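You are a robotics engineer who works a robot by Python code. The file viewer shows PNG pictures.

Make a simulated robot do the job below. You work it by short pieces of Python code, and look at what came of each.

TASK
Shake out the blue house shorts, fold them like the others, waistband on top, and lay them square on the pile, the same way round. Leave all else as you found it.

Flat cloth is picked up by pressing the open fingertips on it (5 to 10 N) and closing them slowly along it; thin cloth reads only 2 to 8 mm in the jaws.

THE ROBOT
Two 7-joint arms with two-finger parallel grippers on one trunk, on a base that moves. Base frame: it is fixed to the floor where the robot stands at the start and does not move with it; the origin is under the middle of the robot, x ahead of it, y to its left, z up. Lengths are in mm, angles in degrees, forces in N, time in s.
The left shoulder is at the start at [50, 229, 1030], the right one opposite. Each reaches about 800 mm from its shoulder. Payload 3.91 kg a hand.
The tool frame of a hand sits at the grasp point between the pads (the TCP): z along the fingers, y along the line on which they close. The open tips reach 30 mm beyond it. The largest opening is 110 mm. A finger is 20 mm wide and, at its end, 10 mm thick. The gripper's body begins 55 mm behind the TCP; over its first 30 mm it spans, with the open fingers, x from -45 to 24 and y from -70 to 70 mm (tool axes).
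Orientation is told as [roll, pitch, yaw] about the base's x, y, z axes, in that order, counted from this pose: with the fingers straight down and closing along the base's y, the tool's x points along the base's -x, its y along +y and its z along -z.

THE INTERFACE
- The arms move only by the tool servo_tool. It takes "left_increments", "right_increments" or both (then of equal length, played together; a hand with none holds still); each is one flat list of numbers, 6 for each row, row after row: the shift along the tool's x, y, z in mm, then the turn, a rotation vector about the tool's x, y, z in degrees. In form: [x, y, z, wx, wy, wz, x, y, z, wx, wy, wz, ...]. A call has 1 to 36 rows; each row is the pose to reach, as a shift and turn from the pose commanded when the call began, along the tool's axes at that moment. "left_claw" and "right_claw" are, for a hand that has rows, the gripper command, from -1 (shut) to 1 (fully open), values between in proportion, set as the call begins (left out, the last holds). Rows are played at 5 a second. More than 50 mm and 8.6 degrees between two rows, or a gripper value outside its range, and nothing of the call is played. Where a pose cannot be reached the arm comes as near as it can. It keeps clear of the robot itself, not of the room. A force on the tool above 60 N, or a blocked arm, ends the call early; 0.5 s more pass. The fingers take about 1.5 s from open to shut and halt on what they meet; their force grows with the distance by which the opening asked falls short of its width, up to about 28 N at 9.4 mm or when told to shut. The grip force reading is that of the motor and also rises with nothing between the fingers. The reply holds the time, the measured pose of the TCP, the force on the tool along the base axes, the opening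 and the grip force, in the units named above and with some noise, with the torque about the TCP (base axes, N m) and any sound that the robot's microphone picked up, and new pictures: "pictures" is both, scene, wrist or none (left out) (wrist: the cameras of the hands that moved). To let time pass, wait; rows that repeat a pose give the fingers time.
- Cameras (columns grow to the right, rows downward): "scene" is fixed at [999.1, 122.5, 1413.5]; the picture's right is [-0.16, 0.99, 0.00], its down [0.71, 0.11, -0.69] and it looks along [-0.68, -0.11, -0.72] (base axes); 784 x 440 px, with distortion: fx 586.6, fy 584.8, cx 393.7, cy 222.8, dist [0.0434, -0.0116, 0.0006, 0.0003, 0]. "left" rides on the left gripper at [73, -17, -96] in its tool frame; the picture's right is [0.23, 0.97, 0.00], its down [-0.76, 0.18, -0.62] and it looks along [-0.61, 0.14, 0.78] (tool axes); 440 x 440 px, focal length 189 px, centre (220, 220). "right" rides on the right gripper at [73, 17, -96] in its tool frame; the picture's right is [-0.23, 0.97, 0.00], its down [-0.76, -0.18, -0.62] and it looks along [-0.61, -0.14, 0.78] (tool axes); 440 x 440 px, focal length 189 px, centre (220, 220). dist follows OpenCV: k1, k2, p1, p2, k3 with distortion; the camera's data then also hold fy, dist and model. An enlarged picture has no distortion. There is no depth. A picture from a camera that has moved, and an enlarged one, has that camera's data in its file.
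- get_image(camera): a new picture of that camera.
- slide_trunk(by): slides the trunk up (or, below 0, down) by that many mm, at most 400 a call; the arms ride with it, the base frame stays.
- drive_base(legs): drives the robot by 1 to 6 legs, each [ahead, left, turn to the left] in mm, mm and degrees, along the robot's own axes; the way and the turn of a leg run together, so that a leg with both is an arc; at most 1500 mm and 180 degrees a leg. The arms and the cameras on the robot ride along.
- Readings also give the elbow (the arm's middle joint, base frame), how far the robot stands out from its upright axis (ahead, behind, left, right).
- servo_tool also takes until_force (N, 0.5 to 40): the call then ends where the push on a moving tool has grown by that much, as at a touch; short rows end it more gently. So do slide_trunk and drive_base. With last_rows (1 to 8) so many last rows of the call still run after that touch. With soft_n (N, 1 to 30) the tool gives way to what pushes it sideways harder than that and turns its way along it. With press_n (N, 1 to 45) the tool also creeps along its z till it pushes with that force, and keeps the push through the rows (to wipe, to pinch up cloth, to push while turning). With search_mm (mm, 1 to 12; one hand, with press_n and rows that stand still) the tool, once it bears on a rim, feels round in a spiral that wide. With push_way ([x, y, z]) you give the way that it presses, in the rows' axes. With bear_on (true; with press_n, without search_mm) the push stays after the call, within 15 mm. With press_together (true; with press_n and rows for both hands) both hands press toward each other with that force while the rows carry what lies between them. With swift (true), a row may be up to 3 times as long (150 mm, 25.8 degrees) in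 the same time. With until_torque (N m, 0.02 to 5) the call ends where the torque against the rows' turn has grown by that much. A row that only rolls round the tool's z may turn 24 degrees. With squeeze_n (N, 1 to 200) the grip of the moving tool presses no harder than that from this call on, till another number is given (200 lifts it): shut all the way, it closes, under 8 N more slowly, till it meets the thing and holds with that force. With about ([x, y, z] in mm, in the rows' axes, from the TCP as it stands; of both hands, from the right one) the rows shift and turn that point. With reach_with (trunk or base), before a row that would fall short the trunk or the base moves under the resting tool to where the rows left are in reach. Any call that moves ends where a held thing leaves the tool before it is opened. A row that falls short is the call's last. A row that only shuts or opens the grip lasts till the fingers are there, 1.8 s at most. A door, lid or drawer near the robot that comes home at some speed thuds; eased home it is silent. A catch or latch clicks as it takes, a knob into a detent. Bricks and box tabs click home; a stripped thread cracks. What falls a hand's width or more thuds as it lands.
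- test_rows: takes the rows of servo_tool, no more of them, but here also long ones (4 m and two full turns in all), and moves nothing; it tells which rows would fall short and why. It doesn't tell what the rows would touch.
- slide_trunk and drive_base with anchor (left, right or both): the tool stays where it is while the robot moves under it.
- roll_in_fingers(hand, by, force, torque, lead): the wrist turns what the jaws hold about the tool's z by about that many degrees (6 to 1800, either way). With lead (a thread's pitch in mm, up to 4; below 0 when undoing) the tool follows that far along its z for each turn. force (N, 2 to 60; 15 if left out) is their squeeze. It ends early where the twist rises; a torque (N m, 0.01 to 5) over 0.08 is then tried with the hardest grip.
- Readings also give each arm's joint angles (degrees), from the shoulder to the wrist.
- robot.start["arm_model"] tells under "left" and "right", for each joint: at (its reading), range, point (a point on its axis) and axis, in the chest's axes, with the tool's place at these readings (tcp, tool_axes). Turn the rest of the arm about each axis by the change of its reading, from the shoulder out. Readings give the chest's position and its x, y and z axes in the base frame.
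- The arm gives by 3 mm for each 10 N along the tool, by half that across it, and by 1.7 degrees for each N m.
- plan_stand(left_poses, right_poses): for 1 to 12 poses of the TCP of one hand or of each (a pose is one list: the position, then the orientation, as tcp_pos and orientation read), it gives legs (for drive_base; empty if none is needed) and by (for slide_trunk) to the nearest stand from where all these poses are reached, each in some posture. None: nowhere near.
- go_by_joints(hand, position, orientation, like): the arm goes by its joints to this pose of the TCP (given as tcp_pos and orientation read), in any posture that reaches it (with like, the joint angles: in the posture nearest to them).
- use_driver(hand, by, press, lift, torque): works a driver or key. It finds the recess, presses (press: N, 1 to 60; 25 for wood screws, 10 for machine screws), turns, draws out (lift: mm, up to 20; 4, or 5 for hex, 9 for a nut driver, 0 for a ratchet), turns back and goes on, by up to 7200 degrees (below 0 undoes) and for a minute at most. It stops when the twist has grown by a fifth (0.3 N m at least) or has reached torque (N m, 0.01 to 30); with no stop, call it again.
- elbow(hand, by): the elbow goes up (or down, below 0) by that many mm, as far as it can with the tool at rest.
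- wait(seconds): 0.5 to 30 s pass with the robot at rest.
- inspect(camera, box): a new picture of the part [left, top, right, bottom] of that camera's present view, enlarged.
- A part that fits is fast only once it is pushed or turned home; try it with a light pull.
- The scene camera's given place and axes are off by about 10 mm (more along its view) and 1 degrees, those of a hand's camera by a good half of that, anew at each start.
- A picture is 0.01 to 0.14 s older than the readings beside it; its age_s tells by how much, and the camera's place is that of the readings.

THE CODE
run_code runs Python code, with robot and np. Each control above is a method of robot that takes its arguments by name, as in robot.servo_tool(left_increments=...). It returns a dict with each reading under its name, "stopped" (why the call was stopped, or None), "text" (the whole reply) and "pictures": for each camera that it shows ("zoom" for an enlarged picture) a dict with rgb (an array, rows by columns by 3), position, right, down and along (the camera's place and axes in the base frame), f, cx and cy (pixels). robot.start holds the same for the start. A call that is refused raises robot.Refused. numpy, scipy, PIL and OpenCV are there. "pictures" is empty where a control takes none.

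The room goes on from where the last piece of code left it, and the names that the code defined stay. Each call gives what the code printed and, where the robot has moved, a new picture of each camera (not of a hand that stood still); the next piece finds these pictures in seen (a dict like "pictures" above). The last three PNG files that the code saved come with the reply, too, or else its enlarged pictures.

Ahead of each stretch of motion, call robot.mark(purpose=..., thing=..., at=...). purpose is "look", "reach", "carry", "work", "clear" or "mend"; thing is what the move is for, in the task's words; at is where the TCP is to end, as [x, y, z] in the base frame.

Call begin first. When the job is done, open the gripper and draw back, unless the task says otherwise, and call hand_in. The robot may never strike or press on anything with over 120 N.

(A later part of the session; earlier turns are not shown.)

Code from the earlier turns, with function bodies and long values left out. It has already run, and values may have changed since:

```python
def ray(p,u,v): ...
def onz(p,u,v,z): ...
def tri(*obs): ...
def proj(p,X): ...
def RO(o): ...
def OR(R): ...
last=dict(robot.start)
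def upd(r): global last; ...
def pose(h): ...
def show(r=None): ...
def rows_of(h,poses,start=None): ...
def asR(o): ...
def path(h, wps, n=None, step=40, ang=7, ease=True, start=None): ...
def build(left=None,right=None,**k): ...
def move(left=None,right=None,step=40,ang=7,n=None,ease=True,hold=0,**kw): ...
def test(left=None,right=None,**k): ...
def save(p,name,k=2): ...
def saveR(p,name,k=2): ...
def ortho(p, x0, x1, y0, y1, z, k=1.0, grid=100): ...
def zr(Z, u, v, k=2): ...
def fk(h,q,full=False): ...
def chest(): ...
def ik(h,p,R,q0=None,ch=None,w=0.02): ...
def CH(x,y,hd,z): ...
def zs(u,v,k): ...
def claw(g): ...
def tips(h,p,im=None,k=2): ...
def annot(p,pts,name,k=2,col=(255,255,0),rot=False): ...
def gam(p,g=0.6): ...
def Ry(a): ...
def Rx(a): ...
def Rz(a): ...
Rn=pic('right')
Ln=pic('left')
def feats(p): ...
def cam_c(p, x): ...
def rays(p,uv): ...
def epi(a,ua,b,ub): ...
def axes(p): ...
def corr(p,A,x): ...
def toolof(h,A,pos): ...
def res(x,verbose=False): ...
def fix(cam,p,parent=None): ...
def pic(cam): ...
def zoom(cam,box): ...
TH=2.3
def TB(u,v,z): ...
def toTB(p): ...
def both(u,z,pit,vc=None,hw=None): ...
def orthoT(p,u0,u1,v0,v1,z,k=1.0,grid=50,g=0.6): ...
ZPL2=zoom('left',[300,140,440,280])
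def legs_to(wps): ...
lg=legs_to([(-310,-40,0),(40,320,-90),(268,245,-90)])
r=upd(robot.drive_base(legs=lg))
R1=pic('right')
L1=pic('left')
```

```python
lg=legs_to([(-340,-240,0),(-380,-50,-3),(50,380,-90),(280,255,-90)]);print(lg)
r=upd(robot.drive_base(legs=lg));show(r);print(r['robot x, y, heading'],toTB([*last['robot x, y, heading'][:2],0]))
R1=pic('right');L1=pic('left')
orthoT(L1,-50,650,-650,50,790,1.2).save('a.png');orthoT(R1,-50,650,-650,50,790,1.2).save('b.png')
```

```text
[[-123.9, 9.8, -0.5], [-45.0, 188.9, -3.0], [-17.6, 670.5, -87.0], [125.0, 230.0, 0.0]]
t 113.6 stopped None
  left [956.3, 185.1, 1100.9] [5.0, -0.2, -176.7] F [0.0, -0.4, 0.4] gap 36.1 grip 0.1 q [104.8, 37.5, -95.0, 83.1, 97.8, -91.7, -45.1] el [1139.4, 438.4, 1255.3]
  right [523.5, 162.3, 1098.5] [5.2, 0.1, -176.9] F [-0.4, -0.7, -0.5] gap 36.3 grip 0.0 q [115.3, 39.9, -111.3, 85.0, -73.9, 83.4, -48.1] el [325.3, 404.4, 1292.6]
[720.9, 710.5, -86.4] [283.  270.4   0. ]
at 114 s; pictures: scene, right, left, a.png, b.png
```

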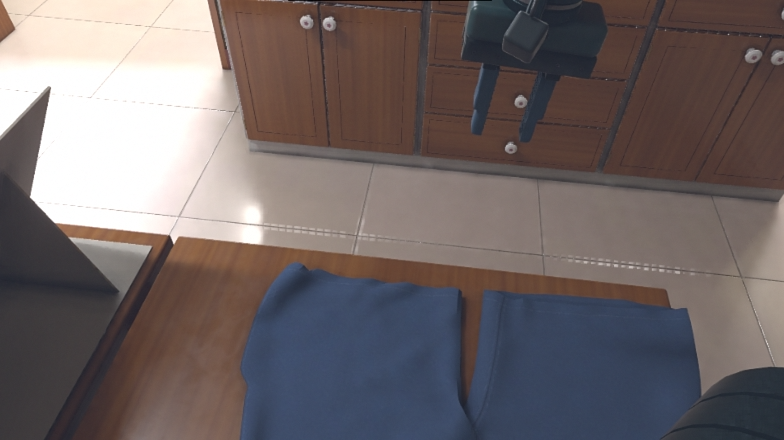

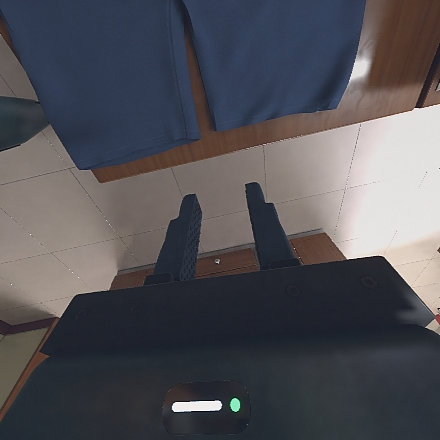

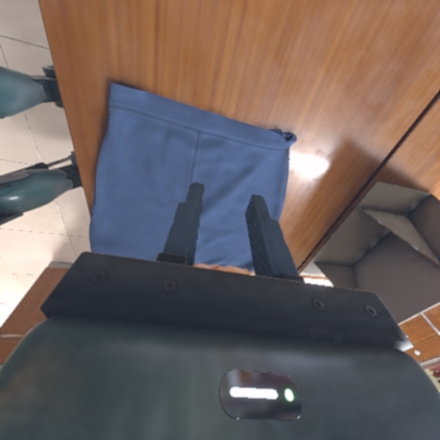

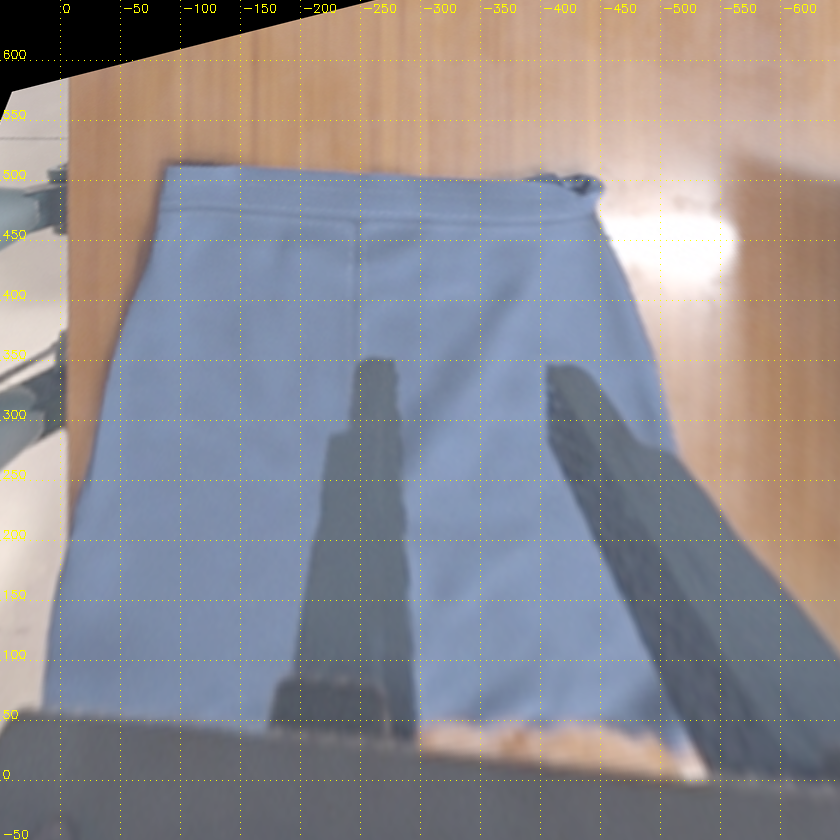

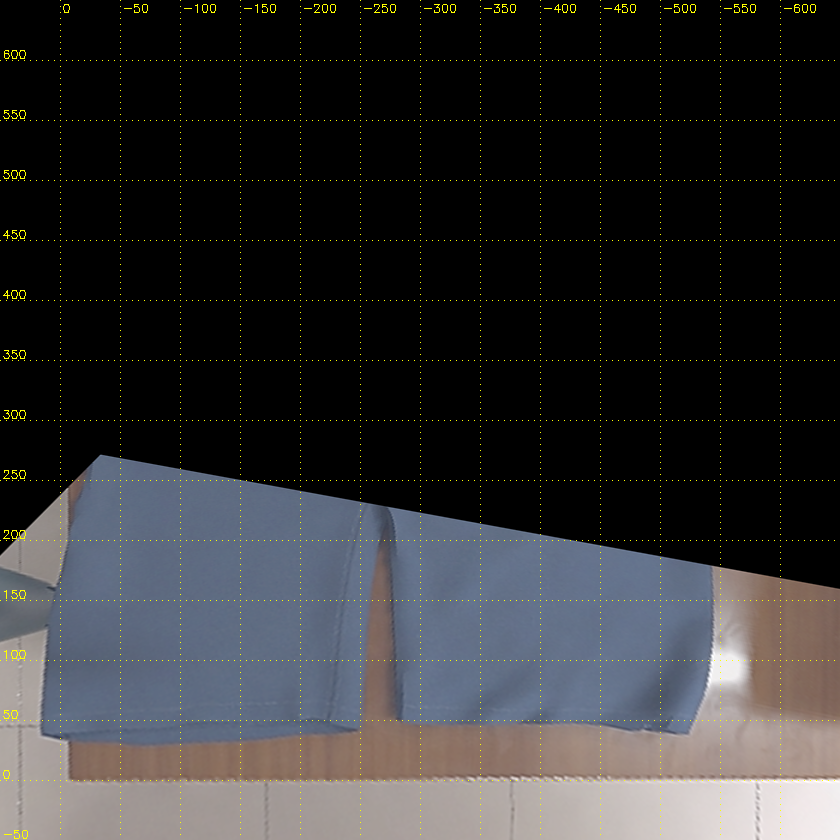

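```python
def RS(pit,yaw=-90): return Rz(TH-90)@Ry(pit)@RO([0,0,yaw])   # hand pose told from the side stand
for bv,tz in((270,1080),(235,1080),(235,1120),(215,1100)):
    b=TB(283,bv,0);ch=CH(b[0],b[1],TH-90,tz);print(bv,tz)
    for h,p_,pit in(('right',TB(57,-7,814),-6),('left',TB(494,-100,814),0),('right',TB(60,-230,1080),-10),('right',TB(60,-490,825),-30),('right',TB(60,-510,825),-40),('left',TB(490,-425,825),-15)):
        q,e,el=ik(h,p_,RS(pit),ch=ch);print('  ',h,toTB(p_),pit,q,round(e,1),toTB(el))
```

```text
270 1080
   right [ 57.  -7. 814.] -6 [  98.    65.8 -120.2  144.  -112.7   73.1   -8.7] 4.9 [-221.8   77.3 1089.8]
   left [ 494. -100.  814.] 0 [  89.7   55.5 -105.1  122.3   81.5  -77.1  -22.2] 0.0 [ 756.6   28.6 1073.7]
   right [  60. -230. 1080.] -10 [ 126.1   42.4 -107.2   90.7  -71.    90.8  -44.4] 0.0 [-140.9   21.2 1217.8]
   right [  60. -490.  825.] -30 [  82.7    3.  -109.1    7.6  -74.5   49.5  -84.5] 9.1 [  56.7  -87.2 1034. ]
   right [  60. -510.  825.] -40 [  81.     3.  -109.9    7.7  -75.5   38.1  -83.1] 5.8 [  56.5  -85.7 1024.6]
   left [ 490. -425.  825.] -15 [ 85.3  12.  -98.6  29.1  91.4 -67.  -71.8] 0.0 [ 557.3  -86.  1051.7]
235 1080
   right [ 57.  -7. 814.] -6 [  85.8   67.5 -109.6  144.  -112.9   77.3  -10.4] 32.9 [-225.2   49.7 1063.3]
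   left [ 494. -100.  814.] 0 [  89.2   58.6 -105.8  129.7   78.9  -77.7  -17.6] 0.0 [ 766.5    7.1 1071.9]
   right [  60. -230. 1080.] -10 [ 128.5   46.6 -106.7   99.3  -70.3   91.5  -39.9] 0.0 [-158.1    3.9 1216.9]
   right [  60. -490.  825.] -30 [  89.    17.5 -114.    40.   -85.2   46.3  -62.9] 0.0 [ -21.6 -116.  1066.6]
   right [  60. -510.  825.] -40 [  88.5   18.1 -116.9   42.4  -93.8   35.1  -53.6] 0.0 [ -25.6 -114.8 1062.8]
   left [ 490. -425.  825.] -15 [  87.1   23.  -100.2   52.    87.1  -66.4  -58.9] 0.0 [ 614.8 -107.6 1061.7]
235 1120
   right [ 57.  -7. 814.] -6 [  83.1   66.1 -118.4  144.  -125.4   72.4   -5.3] 16.5 [-222.4   45.7 1093.6]
   left [ 494. -100.  814.] 0 [  83.7   57.1 -108.   127.    72.7  -73.7  -17.1] 0.0 [ 762.     2.5 1093.6]
   right [  60. -230. 1080.] -10 [ 125.3   48.2 -108.5  103.4  -73.7   87.   -38. ] 0.0 [-164.7    1.3 1242.2]
   right [  60. -490.  825.] -30 [  84.2   15.  -114.2   34.5  -84.3   42.9  -65.2] 0.0 [  -8.4 -116.8 1081. ]
   right [  60. -510.  825.] -40 [  83.5   15.4 -117.5   36.4  -92.3   31.5  -55.8] 0.0 [ -11.2 -115.6 1076.6]
   left [ 490. -425.  825.] -15 [  83.2   21.3 -101.    48.7   86.4  -62.6  -59.8] 0.0 [ 606.4 -108.4 1081.1]
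215 1100
   right [ 57.  -7. 814.] -6 [  76.8   67.6 -108.2  144.  -120.1   76.7   -9. ] 40.7 [-225.4   34.3 1063. ]
   left [ 494. -100.  814.] 0 [  85.8   59.5 -107.5  132.5   73.9  -76.1  -14.7] 0.0 [ 769.4   -7.8 1081.3]
   right [  60. -230. 1080.] -10 [ 128.2   49.7 -107.2  106.1  -71.5   89.8  -36.4] 0.0 [-170.2   -7.5 1228.3]
   right [  60. -490.  825.] -30 [  89.3   21.5 -116.1   49.5  -90.5   43.6  -54.8] 0.0 [ -42.8 -129.9 1087.5]
   right [  60. -510.  825.] -40 [  88.3   21.8 -118.    51.  -102.6   33.8  -43.6] 0.0 [ -44.8 -129.  1081.9]
   left [ 490. -425.  825.] -15 [  85.9   26.5 -101.3   59.7   84.5  -64.5  -53.9] 0.0 [ 633.  -120.1 1075.7]
at 114 s; pictures: none, as the robot has not moved
```

```python
WL=[(TB(494,-110,900),RS(0)),(TB(494,-100,850),RS(0))];WR=[(TB(57,-20,900),RS(-6)),(TB(57,0,850),RS(-6))]
t=test(left=WL,right=WR)
if 'every row is in reach' in t['text']:
    robot.mark(purpose='reach',thing='near side seam of the blue house shorts',at=[round(float(x)) for x in TB(494,-100,814)])
    r=move(left=WL,right=WR,left_claw=claw(42),right_claw=claw(44))
    print(toTB(pose('left')[0]),toTB(pose('right')[0]))
    Zl=zoom('left',[140,90,310,260]);Zr=zoom('right',[140,90,310,260])
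    orthoT(Zl,420,560,-180,-40,788,5,20).save('a.png');orthoT(Zr,-10,130,-80,60,788,5,20).save('b.png')
    save(gam(zoom('scene',[600,240,784,400])),'c.png',1.3)
```

```text
every row is in reach
t 116.2 stopped None
  left [946.0, 350.0, 850.1] [0.0, -0.2, -177.7] F [-0.5, -0.4, 0.5] gap 42.1 grip 0.0 q [81.1, 50.4, -109.9, 115.3, 72.6, -68.6, -22.2] el [1189.6, 484.2, 1155.2]
  right [509.5, 430.4, 850.0] [5.8, 0.0, -177.5] F [0.2, 1.4, 1.0] gap 44.4 grip 0.0 q [81.9, 63.4, -123.0, 139.0, -130.9, 67.5, -2.9] el [233.1, 478.1, 1161.5]
[493.4 -98.9 850.1] [ 60.5  -1.  850. ]
at 116 s; pictures: scene, right, left, a.png, b.png, c.png
```

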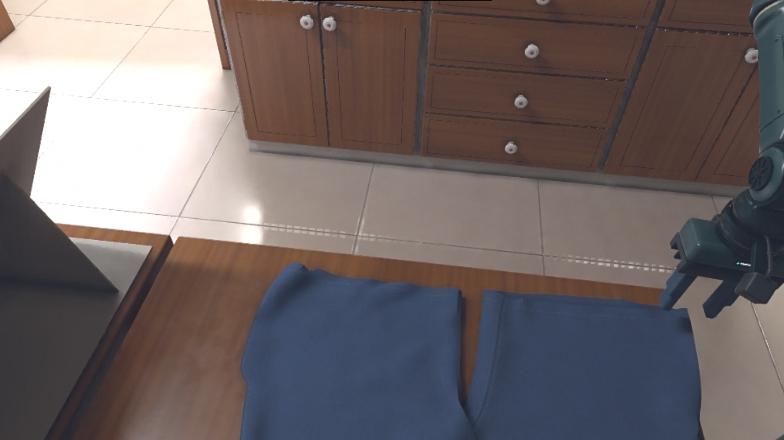

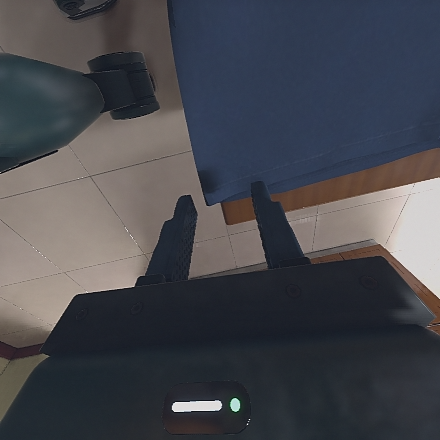

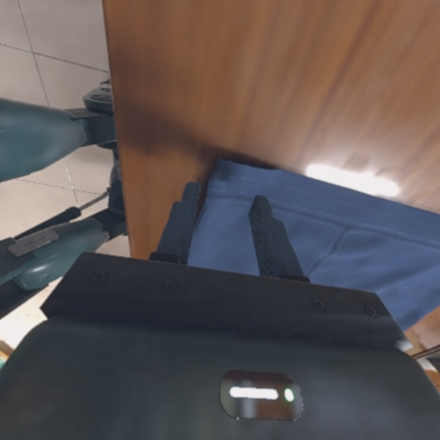

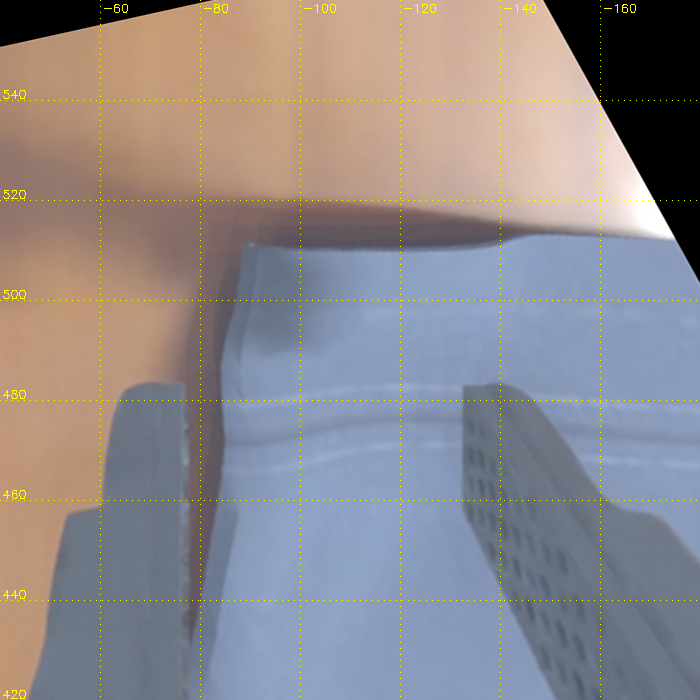

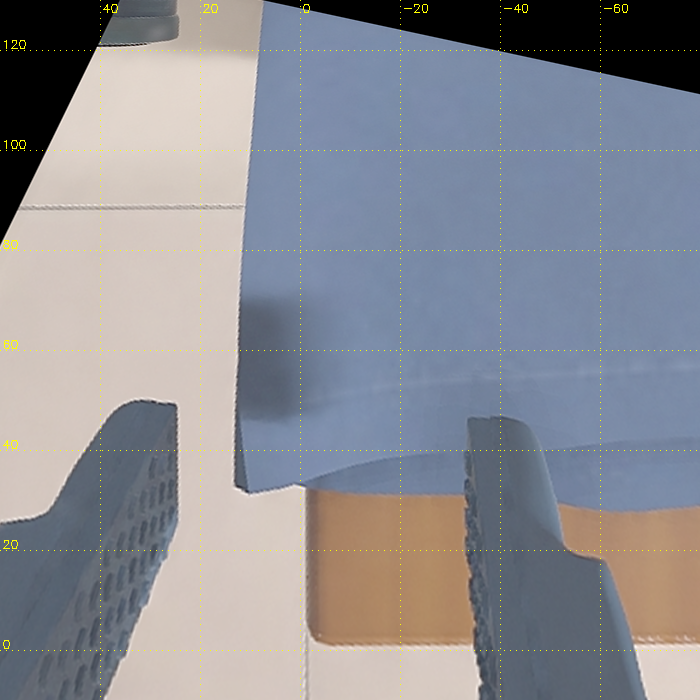

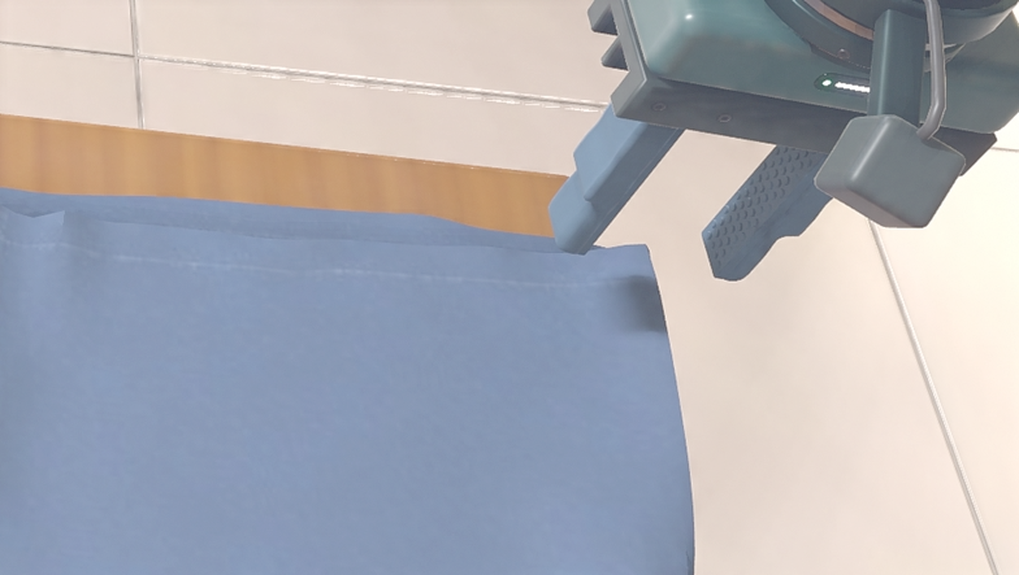

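```python
r=move(left=[(TB(496,-100,817),RS(0))],right=[(TB(56,-3.5,815),RS(-6))],n=3)
r=upd(robot.servo_tool(left_increments=[0]*6*4,right_increments=[0]*6*4,press_n=7));show(r)
print(toTB(pose('left')[0]),toTB(pose('right')[0]))
save(gam(zoom('left',[160,130,290,260])),'a.png');save(gam(zoom('right',[160,130,290,260])),'b.png')
```

```text
t 117.3 stopped None
  left [949.5, 347.9, 816.8] [0.0, 0.4, -177.8] F [0.0, 0.0, 0.0] gap 42.1 grip 0.0 q [77.2, 48.7, -111.1, 111.4, 69.3, -65.6, -22.5] el [1181.7, 477.3, 1139.4]
  right [504.9, 427.9, 815.3] [6.1, 0.2, -177.8] F [-0.2, -0.3, -0.3] gap 44.4 grip 0.1 q [76.6, 61.7, -124.2, 133.9, -136.6, 63.5, -1.8] el [239.9, 473.6, 1144.2]
t 118.2 stopped None
  left [949.3, 347.8, 813.1] [0.3, 0.4, -177.7] F [1.8, 1.4, 8.7] gap 41.8 grip 0.1 q [76.5, 48.4, -111.2, 110.7, 68.4, -65.0, -22.3] el [1181.8, 478.1, 1136.1]
  right [503.5, 427.8, 810.0] [6.4, 0.0, -177.8] F [-1.0, 0.2, 7.6] gap 44.5 grip 0.3 q [75.8, 61.3, -124.2, 133.1, -137.6, 63.0, -1.4] el [240.6, 469.5, 1142.2]
[ 496.6 -101.2  813.1] [ 54.4  -3.4 810. ]
at 118 s; pictures: scene, right, left, a.png, b.png
```

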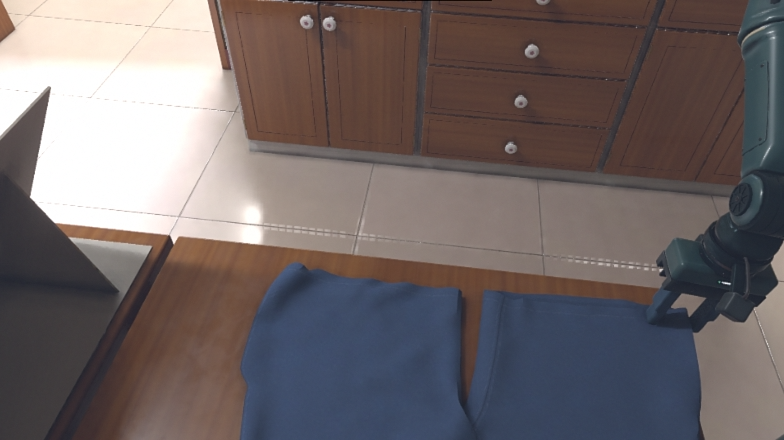

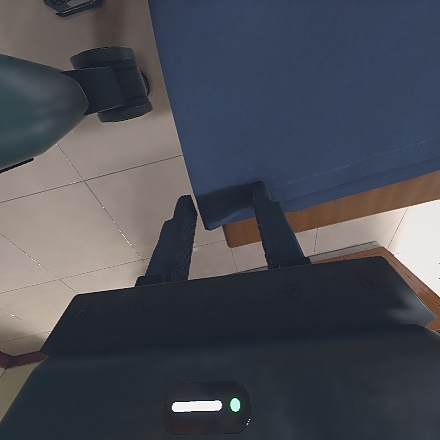

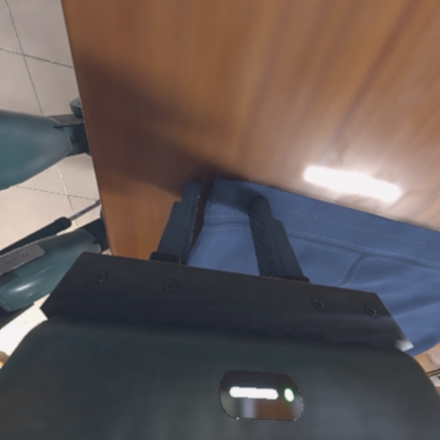

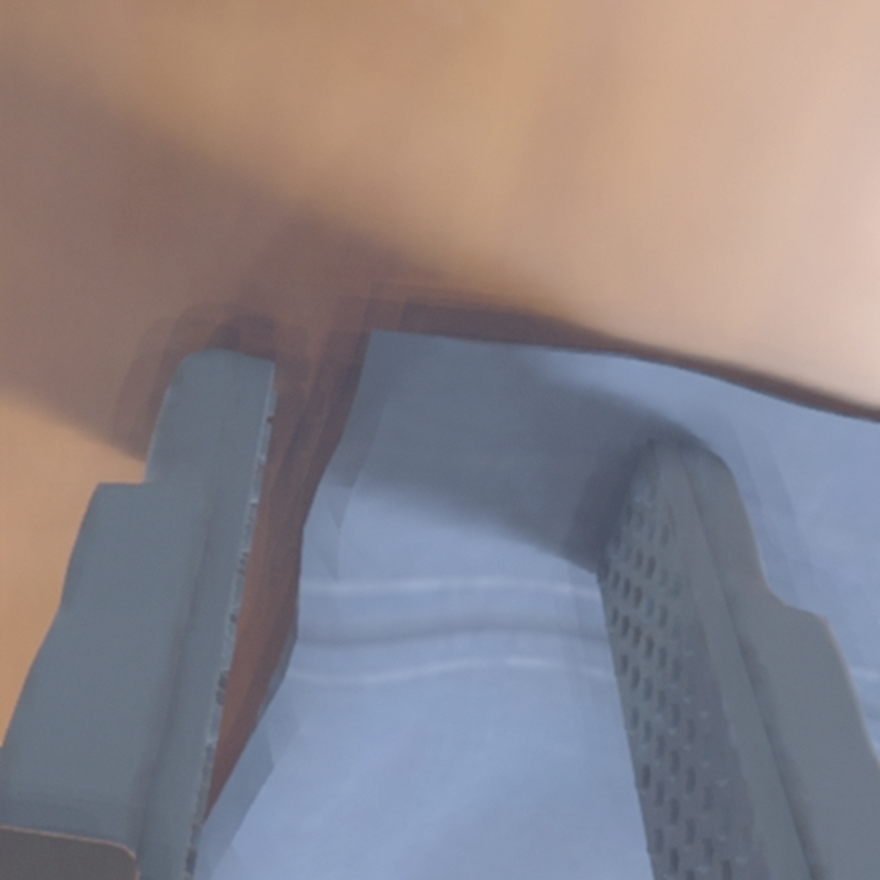

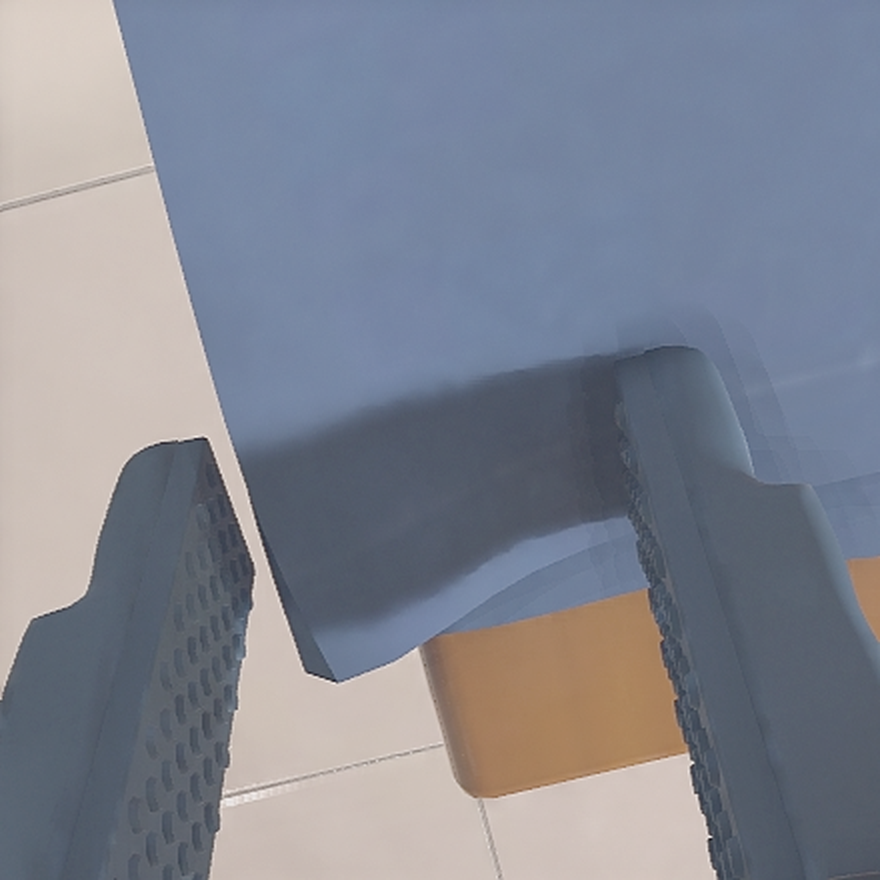

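```python
robot.mark(purpose='work',thing='pinch the near side seam of the blue house shorts',at=[round(float(x)) for x in pose('left')[0]])
r=upd(robot.servo_tool(left_increments=[0]*6*5,right_increments=[0]*6*5,press_n=7,left_claw=-1,right_claw=-1));show(r)
print(toTB(pose('left')[0]),toTB(pose('right')[0]))
save(gam(zoom('left',[160,130,290,260])),'a.png');save(gam(zoom('right',[160,130,290,260])),'b.png');save(gam(zoom('scene',[620,260,760,360])),'c.png',1.3)
```

```text
t 120.0 stopped None
  left [949.1, 347.0, 812.8] [0.2, 0.1, -177.7] F [0.8, 0.4, 7.5] gap 2.9 grip 28.1 q [76.5, 48.5, -111.1, 110.8, 68.6, -64.9, -22.6] el [1183.7, 478.8, 1137.7]
  right [504.5, 426.8, 815.7] [6.6, 0.1, -177.5] F [-0.3, -1.0, 8.5] gap 3.6 grip 28.1 q [76.5, 61.9, -123.9, 134.2, -136.9, 63.7, -1.9] el [240.7, 475.8, 1145.4]
[ 496.4 -102.   812.8] [ 55.4  -4.4 815.7]
at 120 s; pictures: scene, right, left, a.png, b.png, c.png
```

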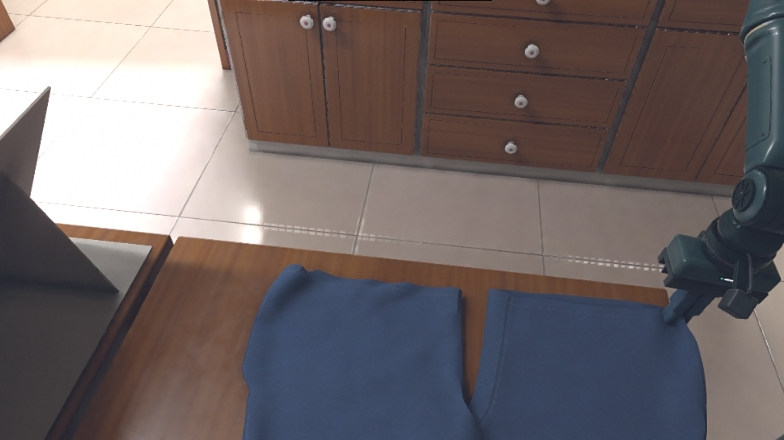

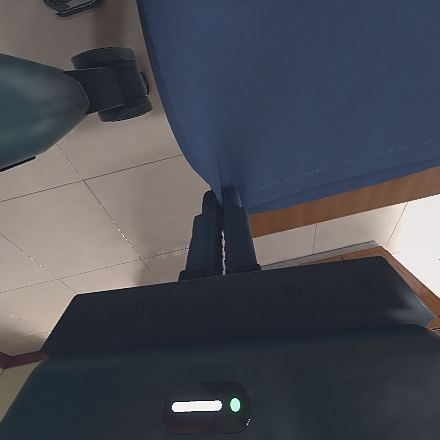

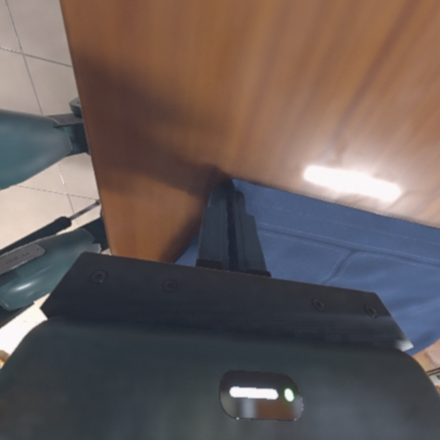

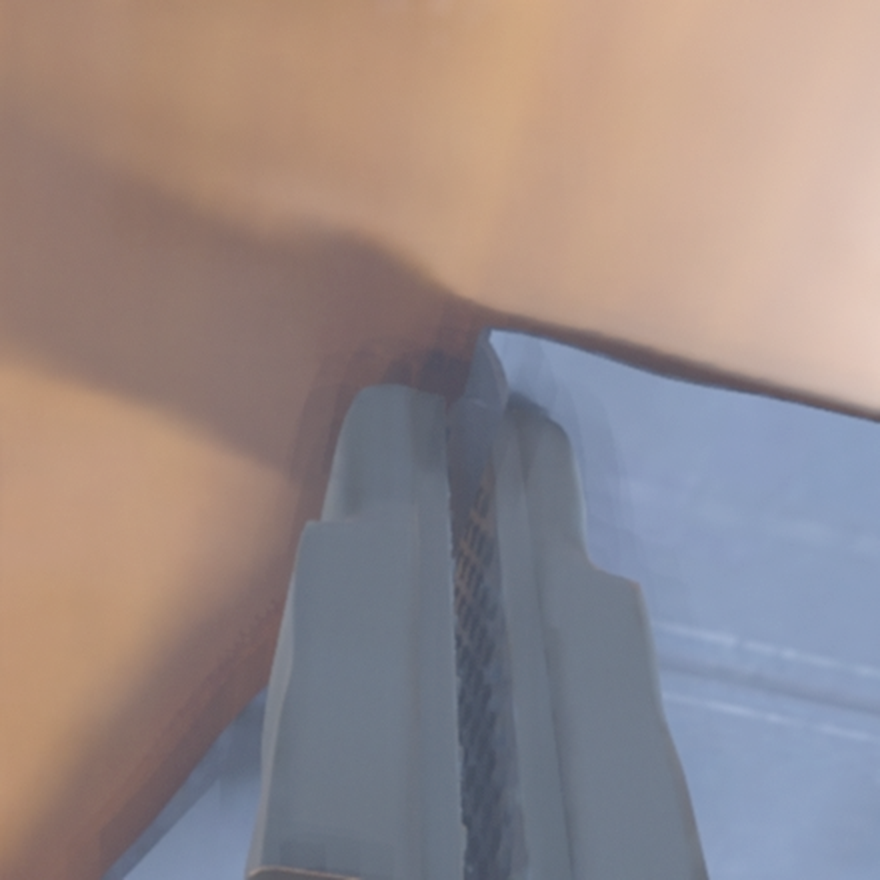

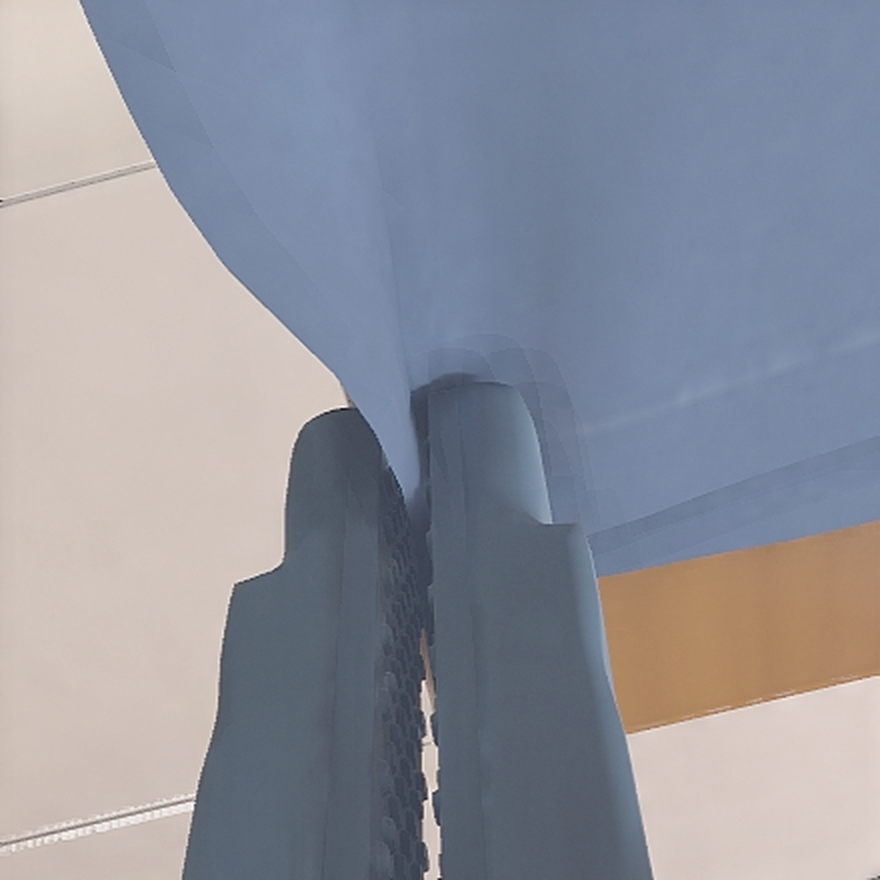

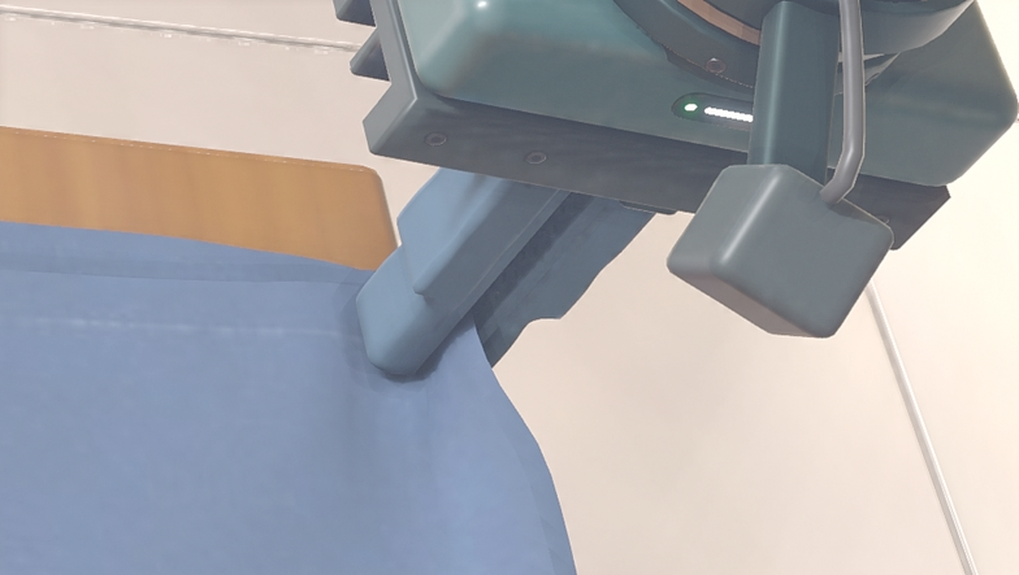

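```python
WL=[(TB(496,-112,870),RS(0)),(TB(495,-145,945),RS(0)),(TB(494,-200,1000),RS(0))]
WR=[(TB(56,-22,905),RS(-5)),(TB(57,-75,1010),RS(-3)),(TB(58,-160,1085),RS(0))]
t=test(left=WL,right=WR)
if 'every row is in reach' in t['text']:
    robot.mark(purpose='work',thing='fold the blue house shorts leg on leg',at=[round(float(x)) for x in WL[-1][0]])
    r=move(left=WL,right=WR,step=30)
    R1=pic('right');L1=pic('left');S1=pic('scene')
    orthoT(L1,-50,650,-650,50,790,1.2).save('a.png');orthoT(S1,-50,400,-650,50,790,1.2).save('b.png');save(gam(S1),'c.png',1.5)
```

```text
every row is in reach
t 123.0 stopped None
  left [951.4, 248.4, 997.0] [-0.1, 0.1, -177.8] F [-0.2, -0.2, -0.6] gap 3.1 grip 28.3 q [95.2, 44.4, -98.0, 98.9, 93.0, -85.3, -37.2] el [1171.5, 454.5, 1211.2]
  right [510.5, 270.1, 1080.5] [-0.2, 0.2, -178.4] F [0.6, 0.5, -0.6] gap 2.6 grip 27.8 q [110.3, 54.3, -100.6, 109.5, -76.8, 91.6, -33.8] el [268.9, 443.6, 1260.9]
at 124 s; pictures: scene, right, left, a.png, b.png, c.png
```

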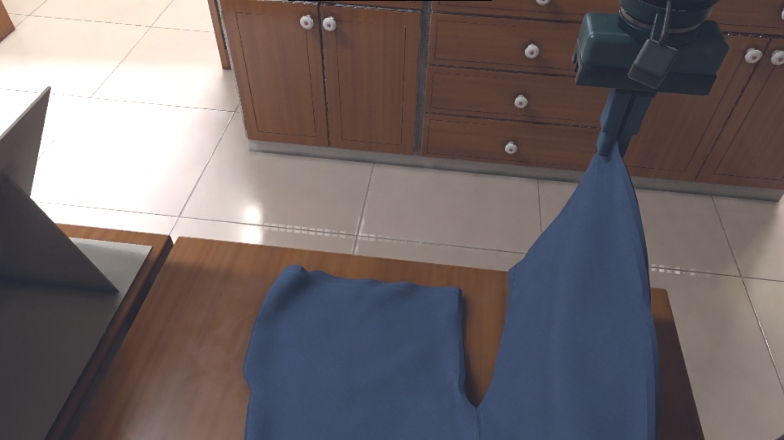

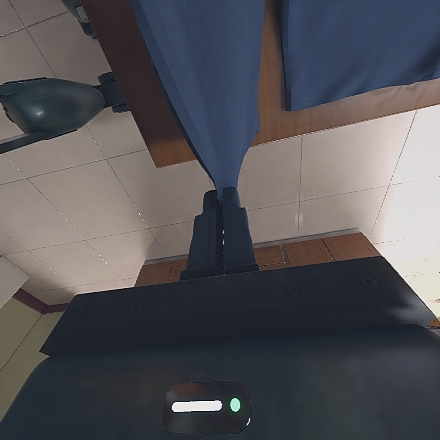

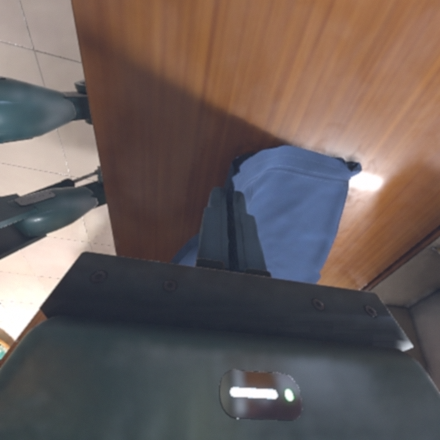

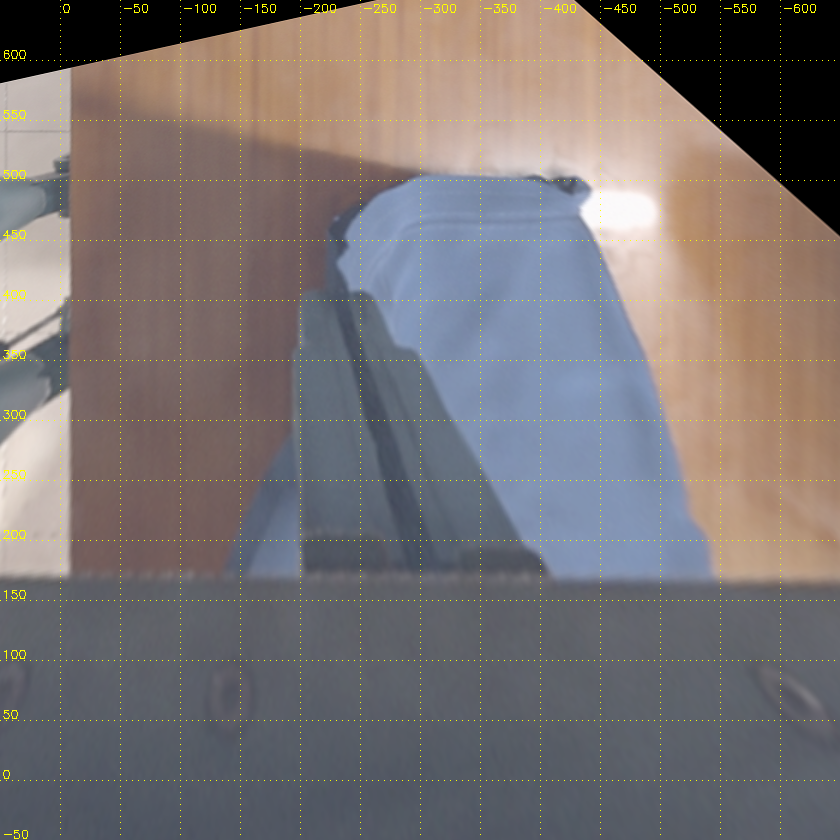

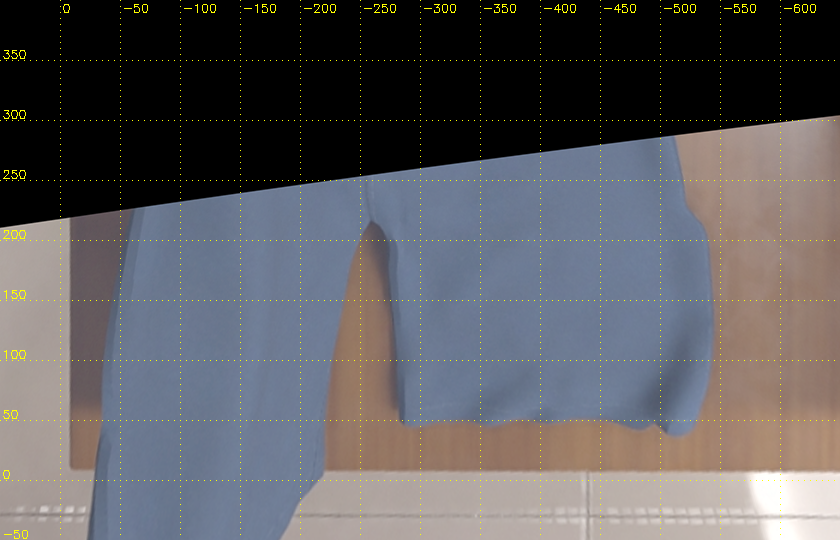

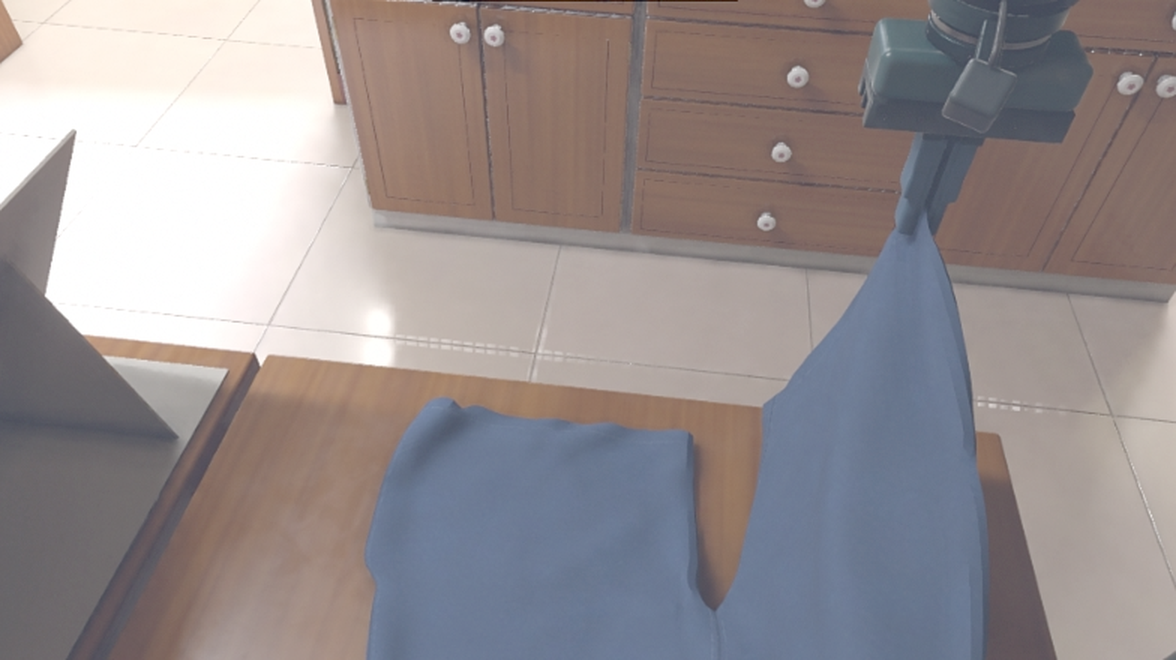

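```python
r=upd(robot.drive_base(legs=[[85,14,0]]));show(r);print(r['robot x, y, heading'],toTB([*last['robot x, y, heading'][:2],0]))
print(toTB(pose('left')[0]),toTB(pose('right')[0]))
for pit in(-22,-26,-30,-34):
    q,e,el=ik('right',TB(58,-527+30*np.sin(np.radians(-pit)),830),RS(pit));print(pit,q,round(e,1))
R1=pic('right');L1=pic('left');S1=pic('scene')
orthoT(L1,-50,650,-650,50,790,1.2).save('a.png');save(gam(S1),'c.png',1.5)
```

```text
t 125.1 stopped None
  left [972.5, 165.3, 997.4] [-0.2, 0.1, -177.8] F [-1.5, -0.2, -1.5] gap 3.1 grip 28.0 q [95.2, 44.6, -98.0, 99.0, 93.0, -85.3, -37.3] el [1190.7, 372.6, 1216.3]
  right [530.4, 185.3, 1081.3] [-0.4, 0.2, -178.2] F [0.1, -0.1, -0.8] gap 2.6 grip 28.1 q [110.2, 54.3, -100.6, 109.2, -76.6, 91.8, -34.1] el [282.4, 361.7, 1258.2]
[739.1, 629.3, -86.5] [297.9 188.5   0. ]
[ 512.5 -284.5  997.4] [  71.6 -246.8 1081.3]
-22 [  75.    14.4 -104.3   25.   -85.7   47.8  -74.9] 0.1
-26 [  76.1   19.4 -106.8   35.9  -91.6   42.5  -65.5] 0.0
-30 [  76.9   22.7 -109.1   43.2  -98.1   37.8  -56.9] 0.0
-34 [  77.2   25.1 -110.7   48.7 -106.3   33.9  -47.7] 0.0
at 127 s; pictures: scene, right, left, a.png, c.png
```

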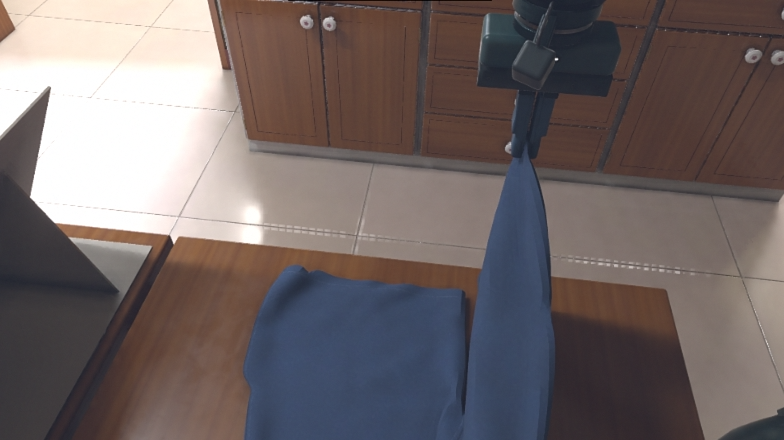

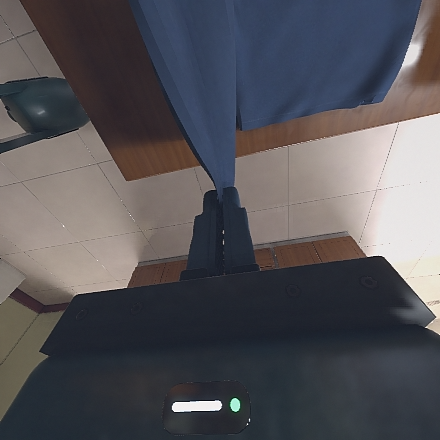

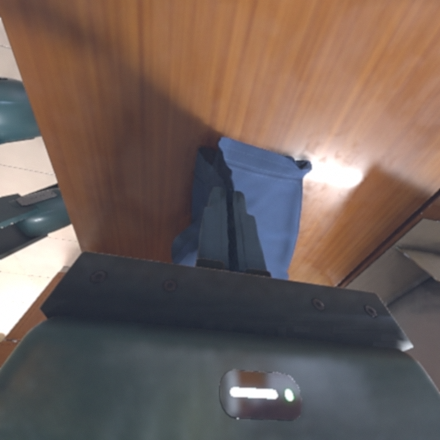

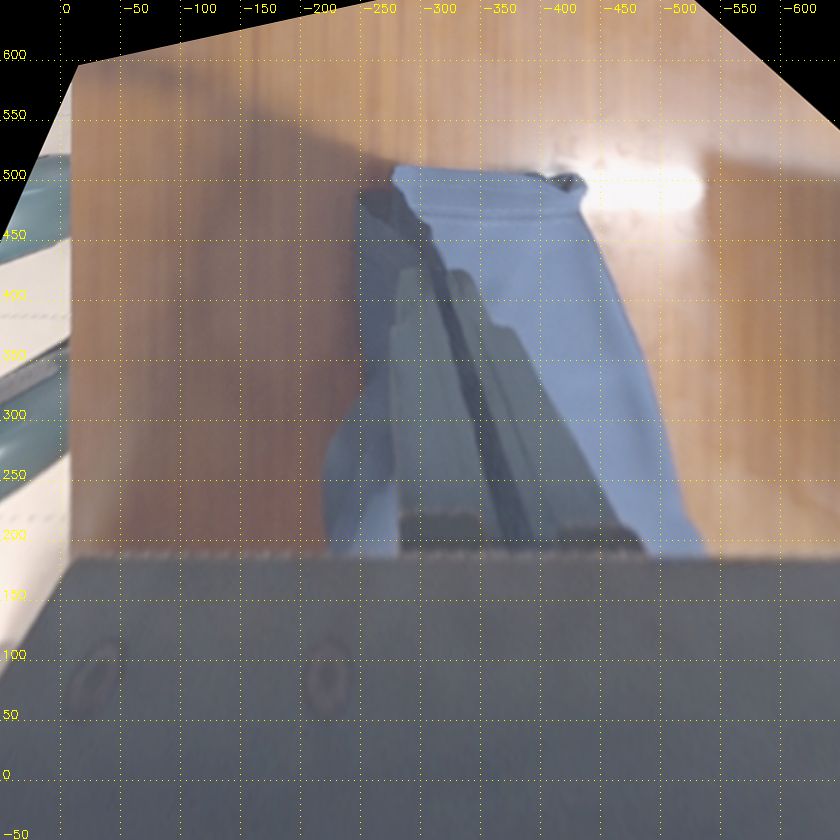

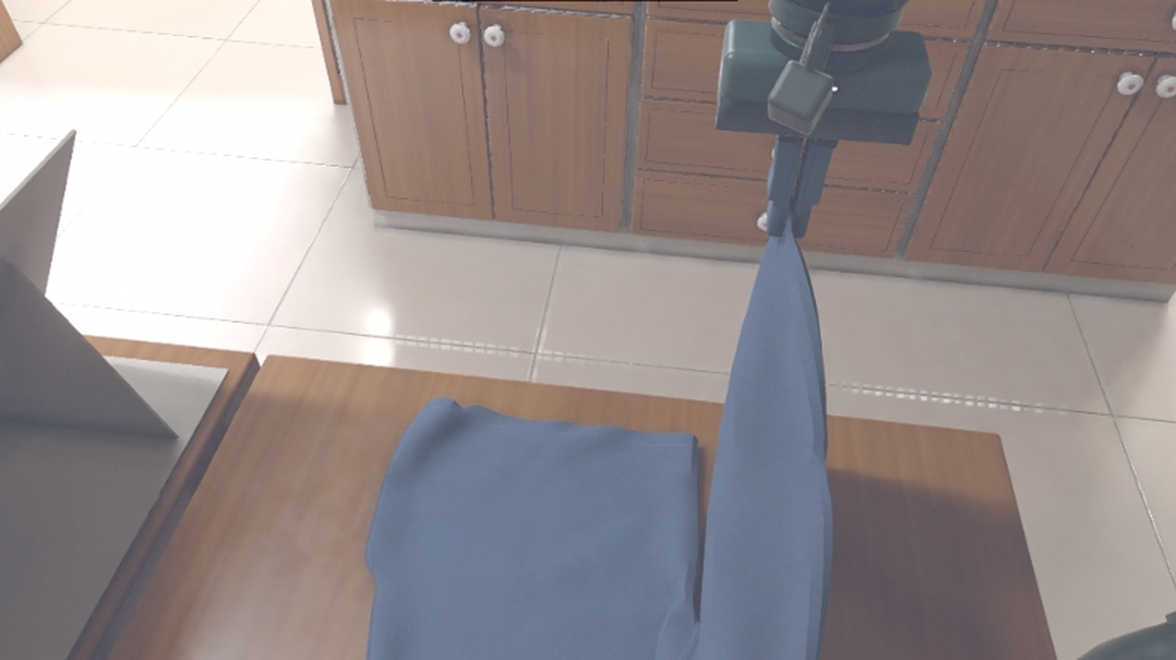

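```python
def tipT(u,v,z,pit,yaw=-90):
    R_=RS(pit,yaw);return TB(u,v,z)-30*R_[:,2],R_
hem=[(66,-290,1033,-4),(62,-335,1003,-8),(60,-380,968,-12),(59,-425,930,-16),(58,-462,892,-19),(58,-492,856,-21),(58,-513,827,-23),(58,-524,810,-23),(58,-527,804,-23)]
wai=[(504,-300,957,0),(497,-320,938,0),(493,-342,915,-1),(491,-365,890,-2),(490,-385,865,-3),(490,-401,840,-4),(490,-413,820,-5),(490,-419,809,-5),(490,-421,804,-5)]
a=dict(left_increments=rows_of('left',[tipT(*w) for w in wai]),right_increments=rows_of('right',[tipT(*w) for w in hem]))
def maxstep(r):
    r=np.array(r).reshape(-1,6);d=np.diff(np.r_[np.zeros((1,6)),r],axis=0);return np.linalg.norm(d[:,:3],axis=1).max().round(1),np.linalg.norm(d[:,3:],axis=1).max().round(1)
def resamp(pts,n):
    pts=np.array(pts,float);t=np.linspace(0,len(pts)-1,n+1)[1:];return np.stack([np.interp(t,np.arange(len(pts)),pts[:,i]) for i in range(pts.shape[1])],1)
hem2=resamp([(71.6,-247,1051,0)]+hem,14);wai2=resamp([(512.5,-284.5,967,0)]+wai,14)
a=dict(left_increments=rows_of('left',[tipT(*w) for w in wai2]),right_increments=rows_of('right',[tipT(*w) for w in hem2]))
print([maxstep(x) for x in a.values()]);t=robot.test_rows(**a);print(t['text'])
if 'every row is in reach' in t['text']:
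    robot.mark(purpose='work',thing='fold the blue house shorts leg on leg',at=[round(float(x)) for x in tipT(*wai[-1])[0]])
    r=upd(robot.servo_tool(**a));show(r)
    R1=pic('right');L1=pic('left');S1=pic('scene')
    save(gam(L1),'a.png');save(gam(R1),'b.png');orthoT(S1,-50,400,-650,50,795,1.2).save('c.png')
```

```text
[(np.float64(21.7), np.float64(0.7)), (np.float64(37.1), np.float64(3.0))]
every row is in reach
t 130.7 stopped None
  left [956.0, 29.2, 833.0] [4.8, 0.1, -177.6] F [0.3, 0.2, -0.1] gap 3.1 grip 28.5 q [76.2, 18.7, -99.3, 49.2, 86.2, -66.9, -58.7] el [1072.8, 306.5, 1121.0]
  right [526.2, -81.6, 831.9] [23.1, -0.1, -177.6] F [-0.3, 0.5, -0.3] gap 2.7 grip 28.0 q [74.3, 16.6, -100.6, 29.0, -91.7, 47.4, -71.8] el [462.9, 268.5, 1109.7]
at 131 s; pictures: scene, right, left, a.png, b.png, c.png
```

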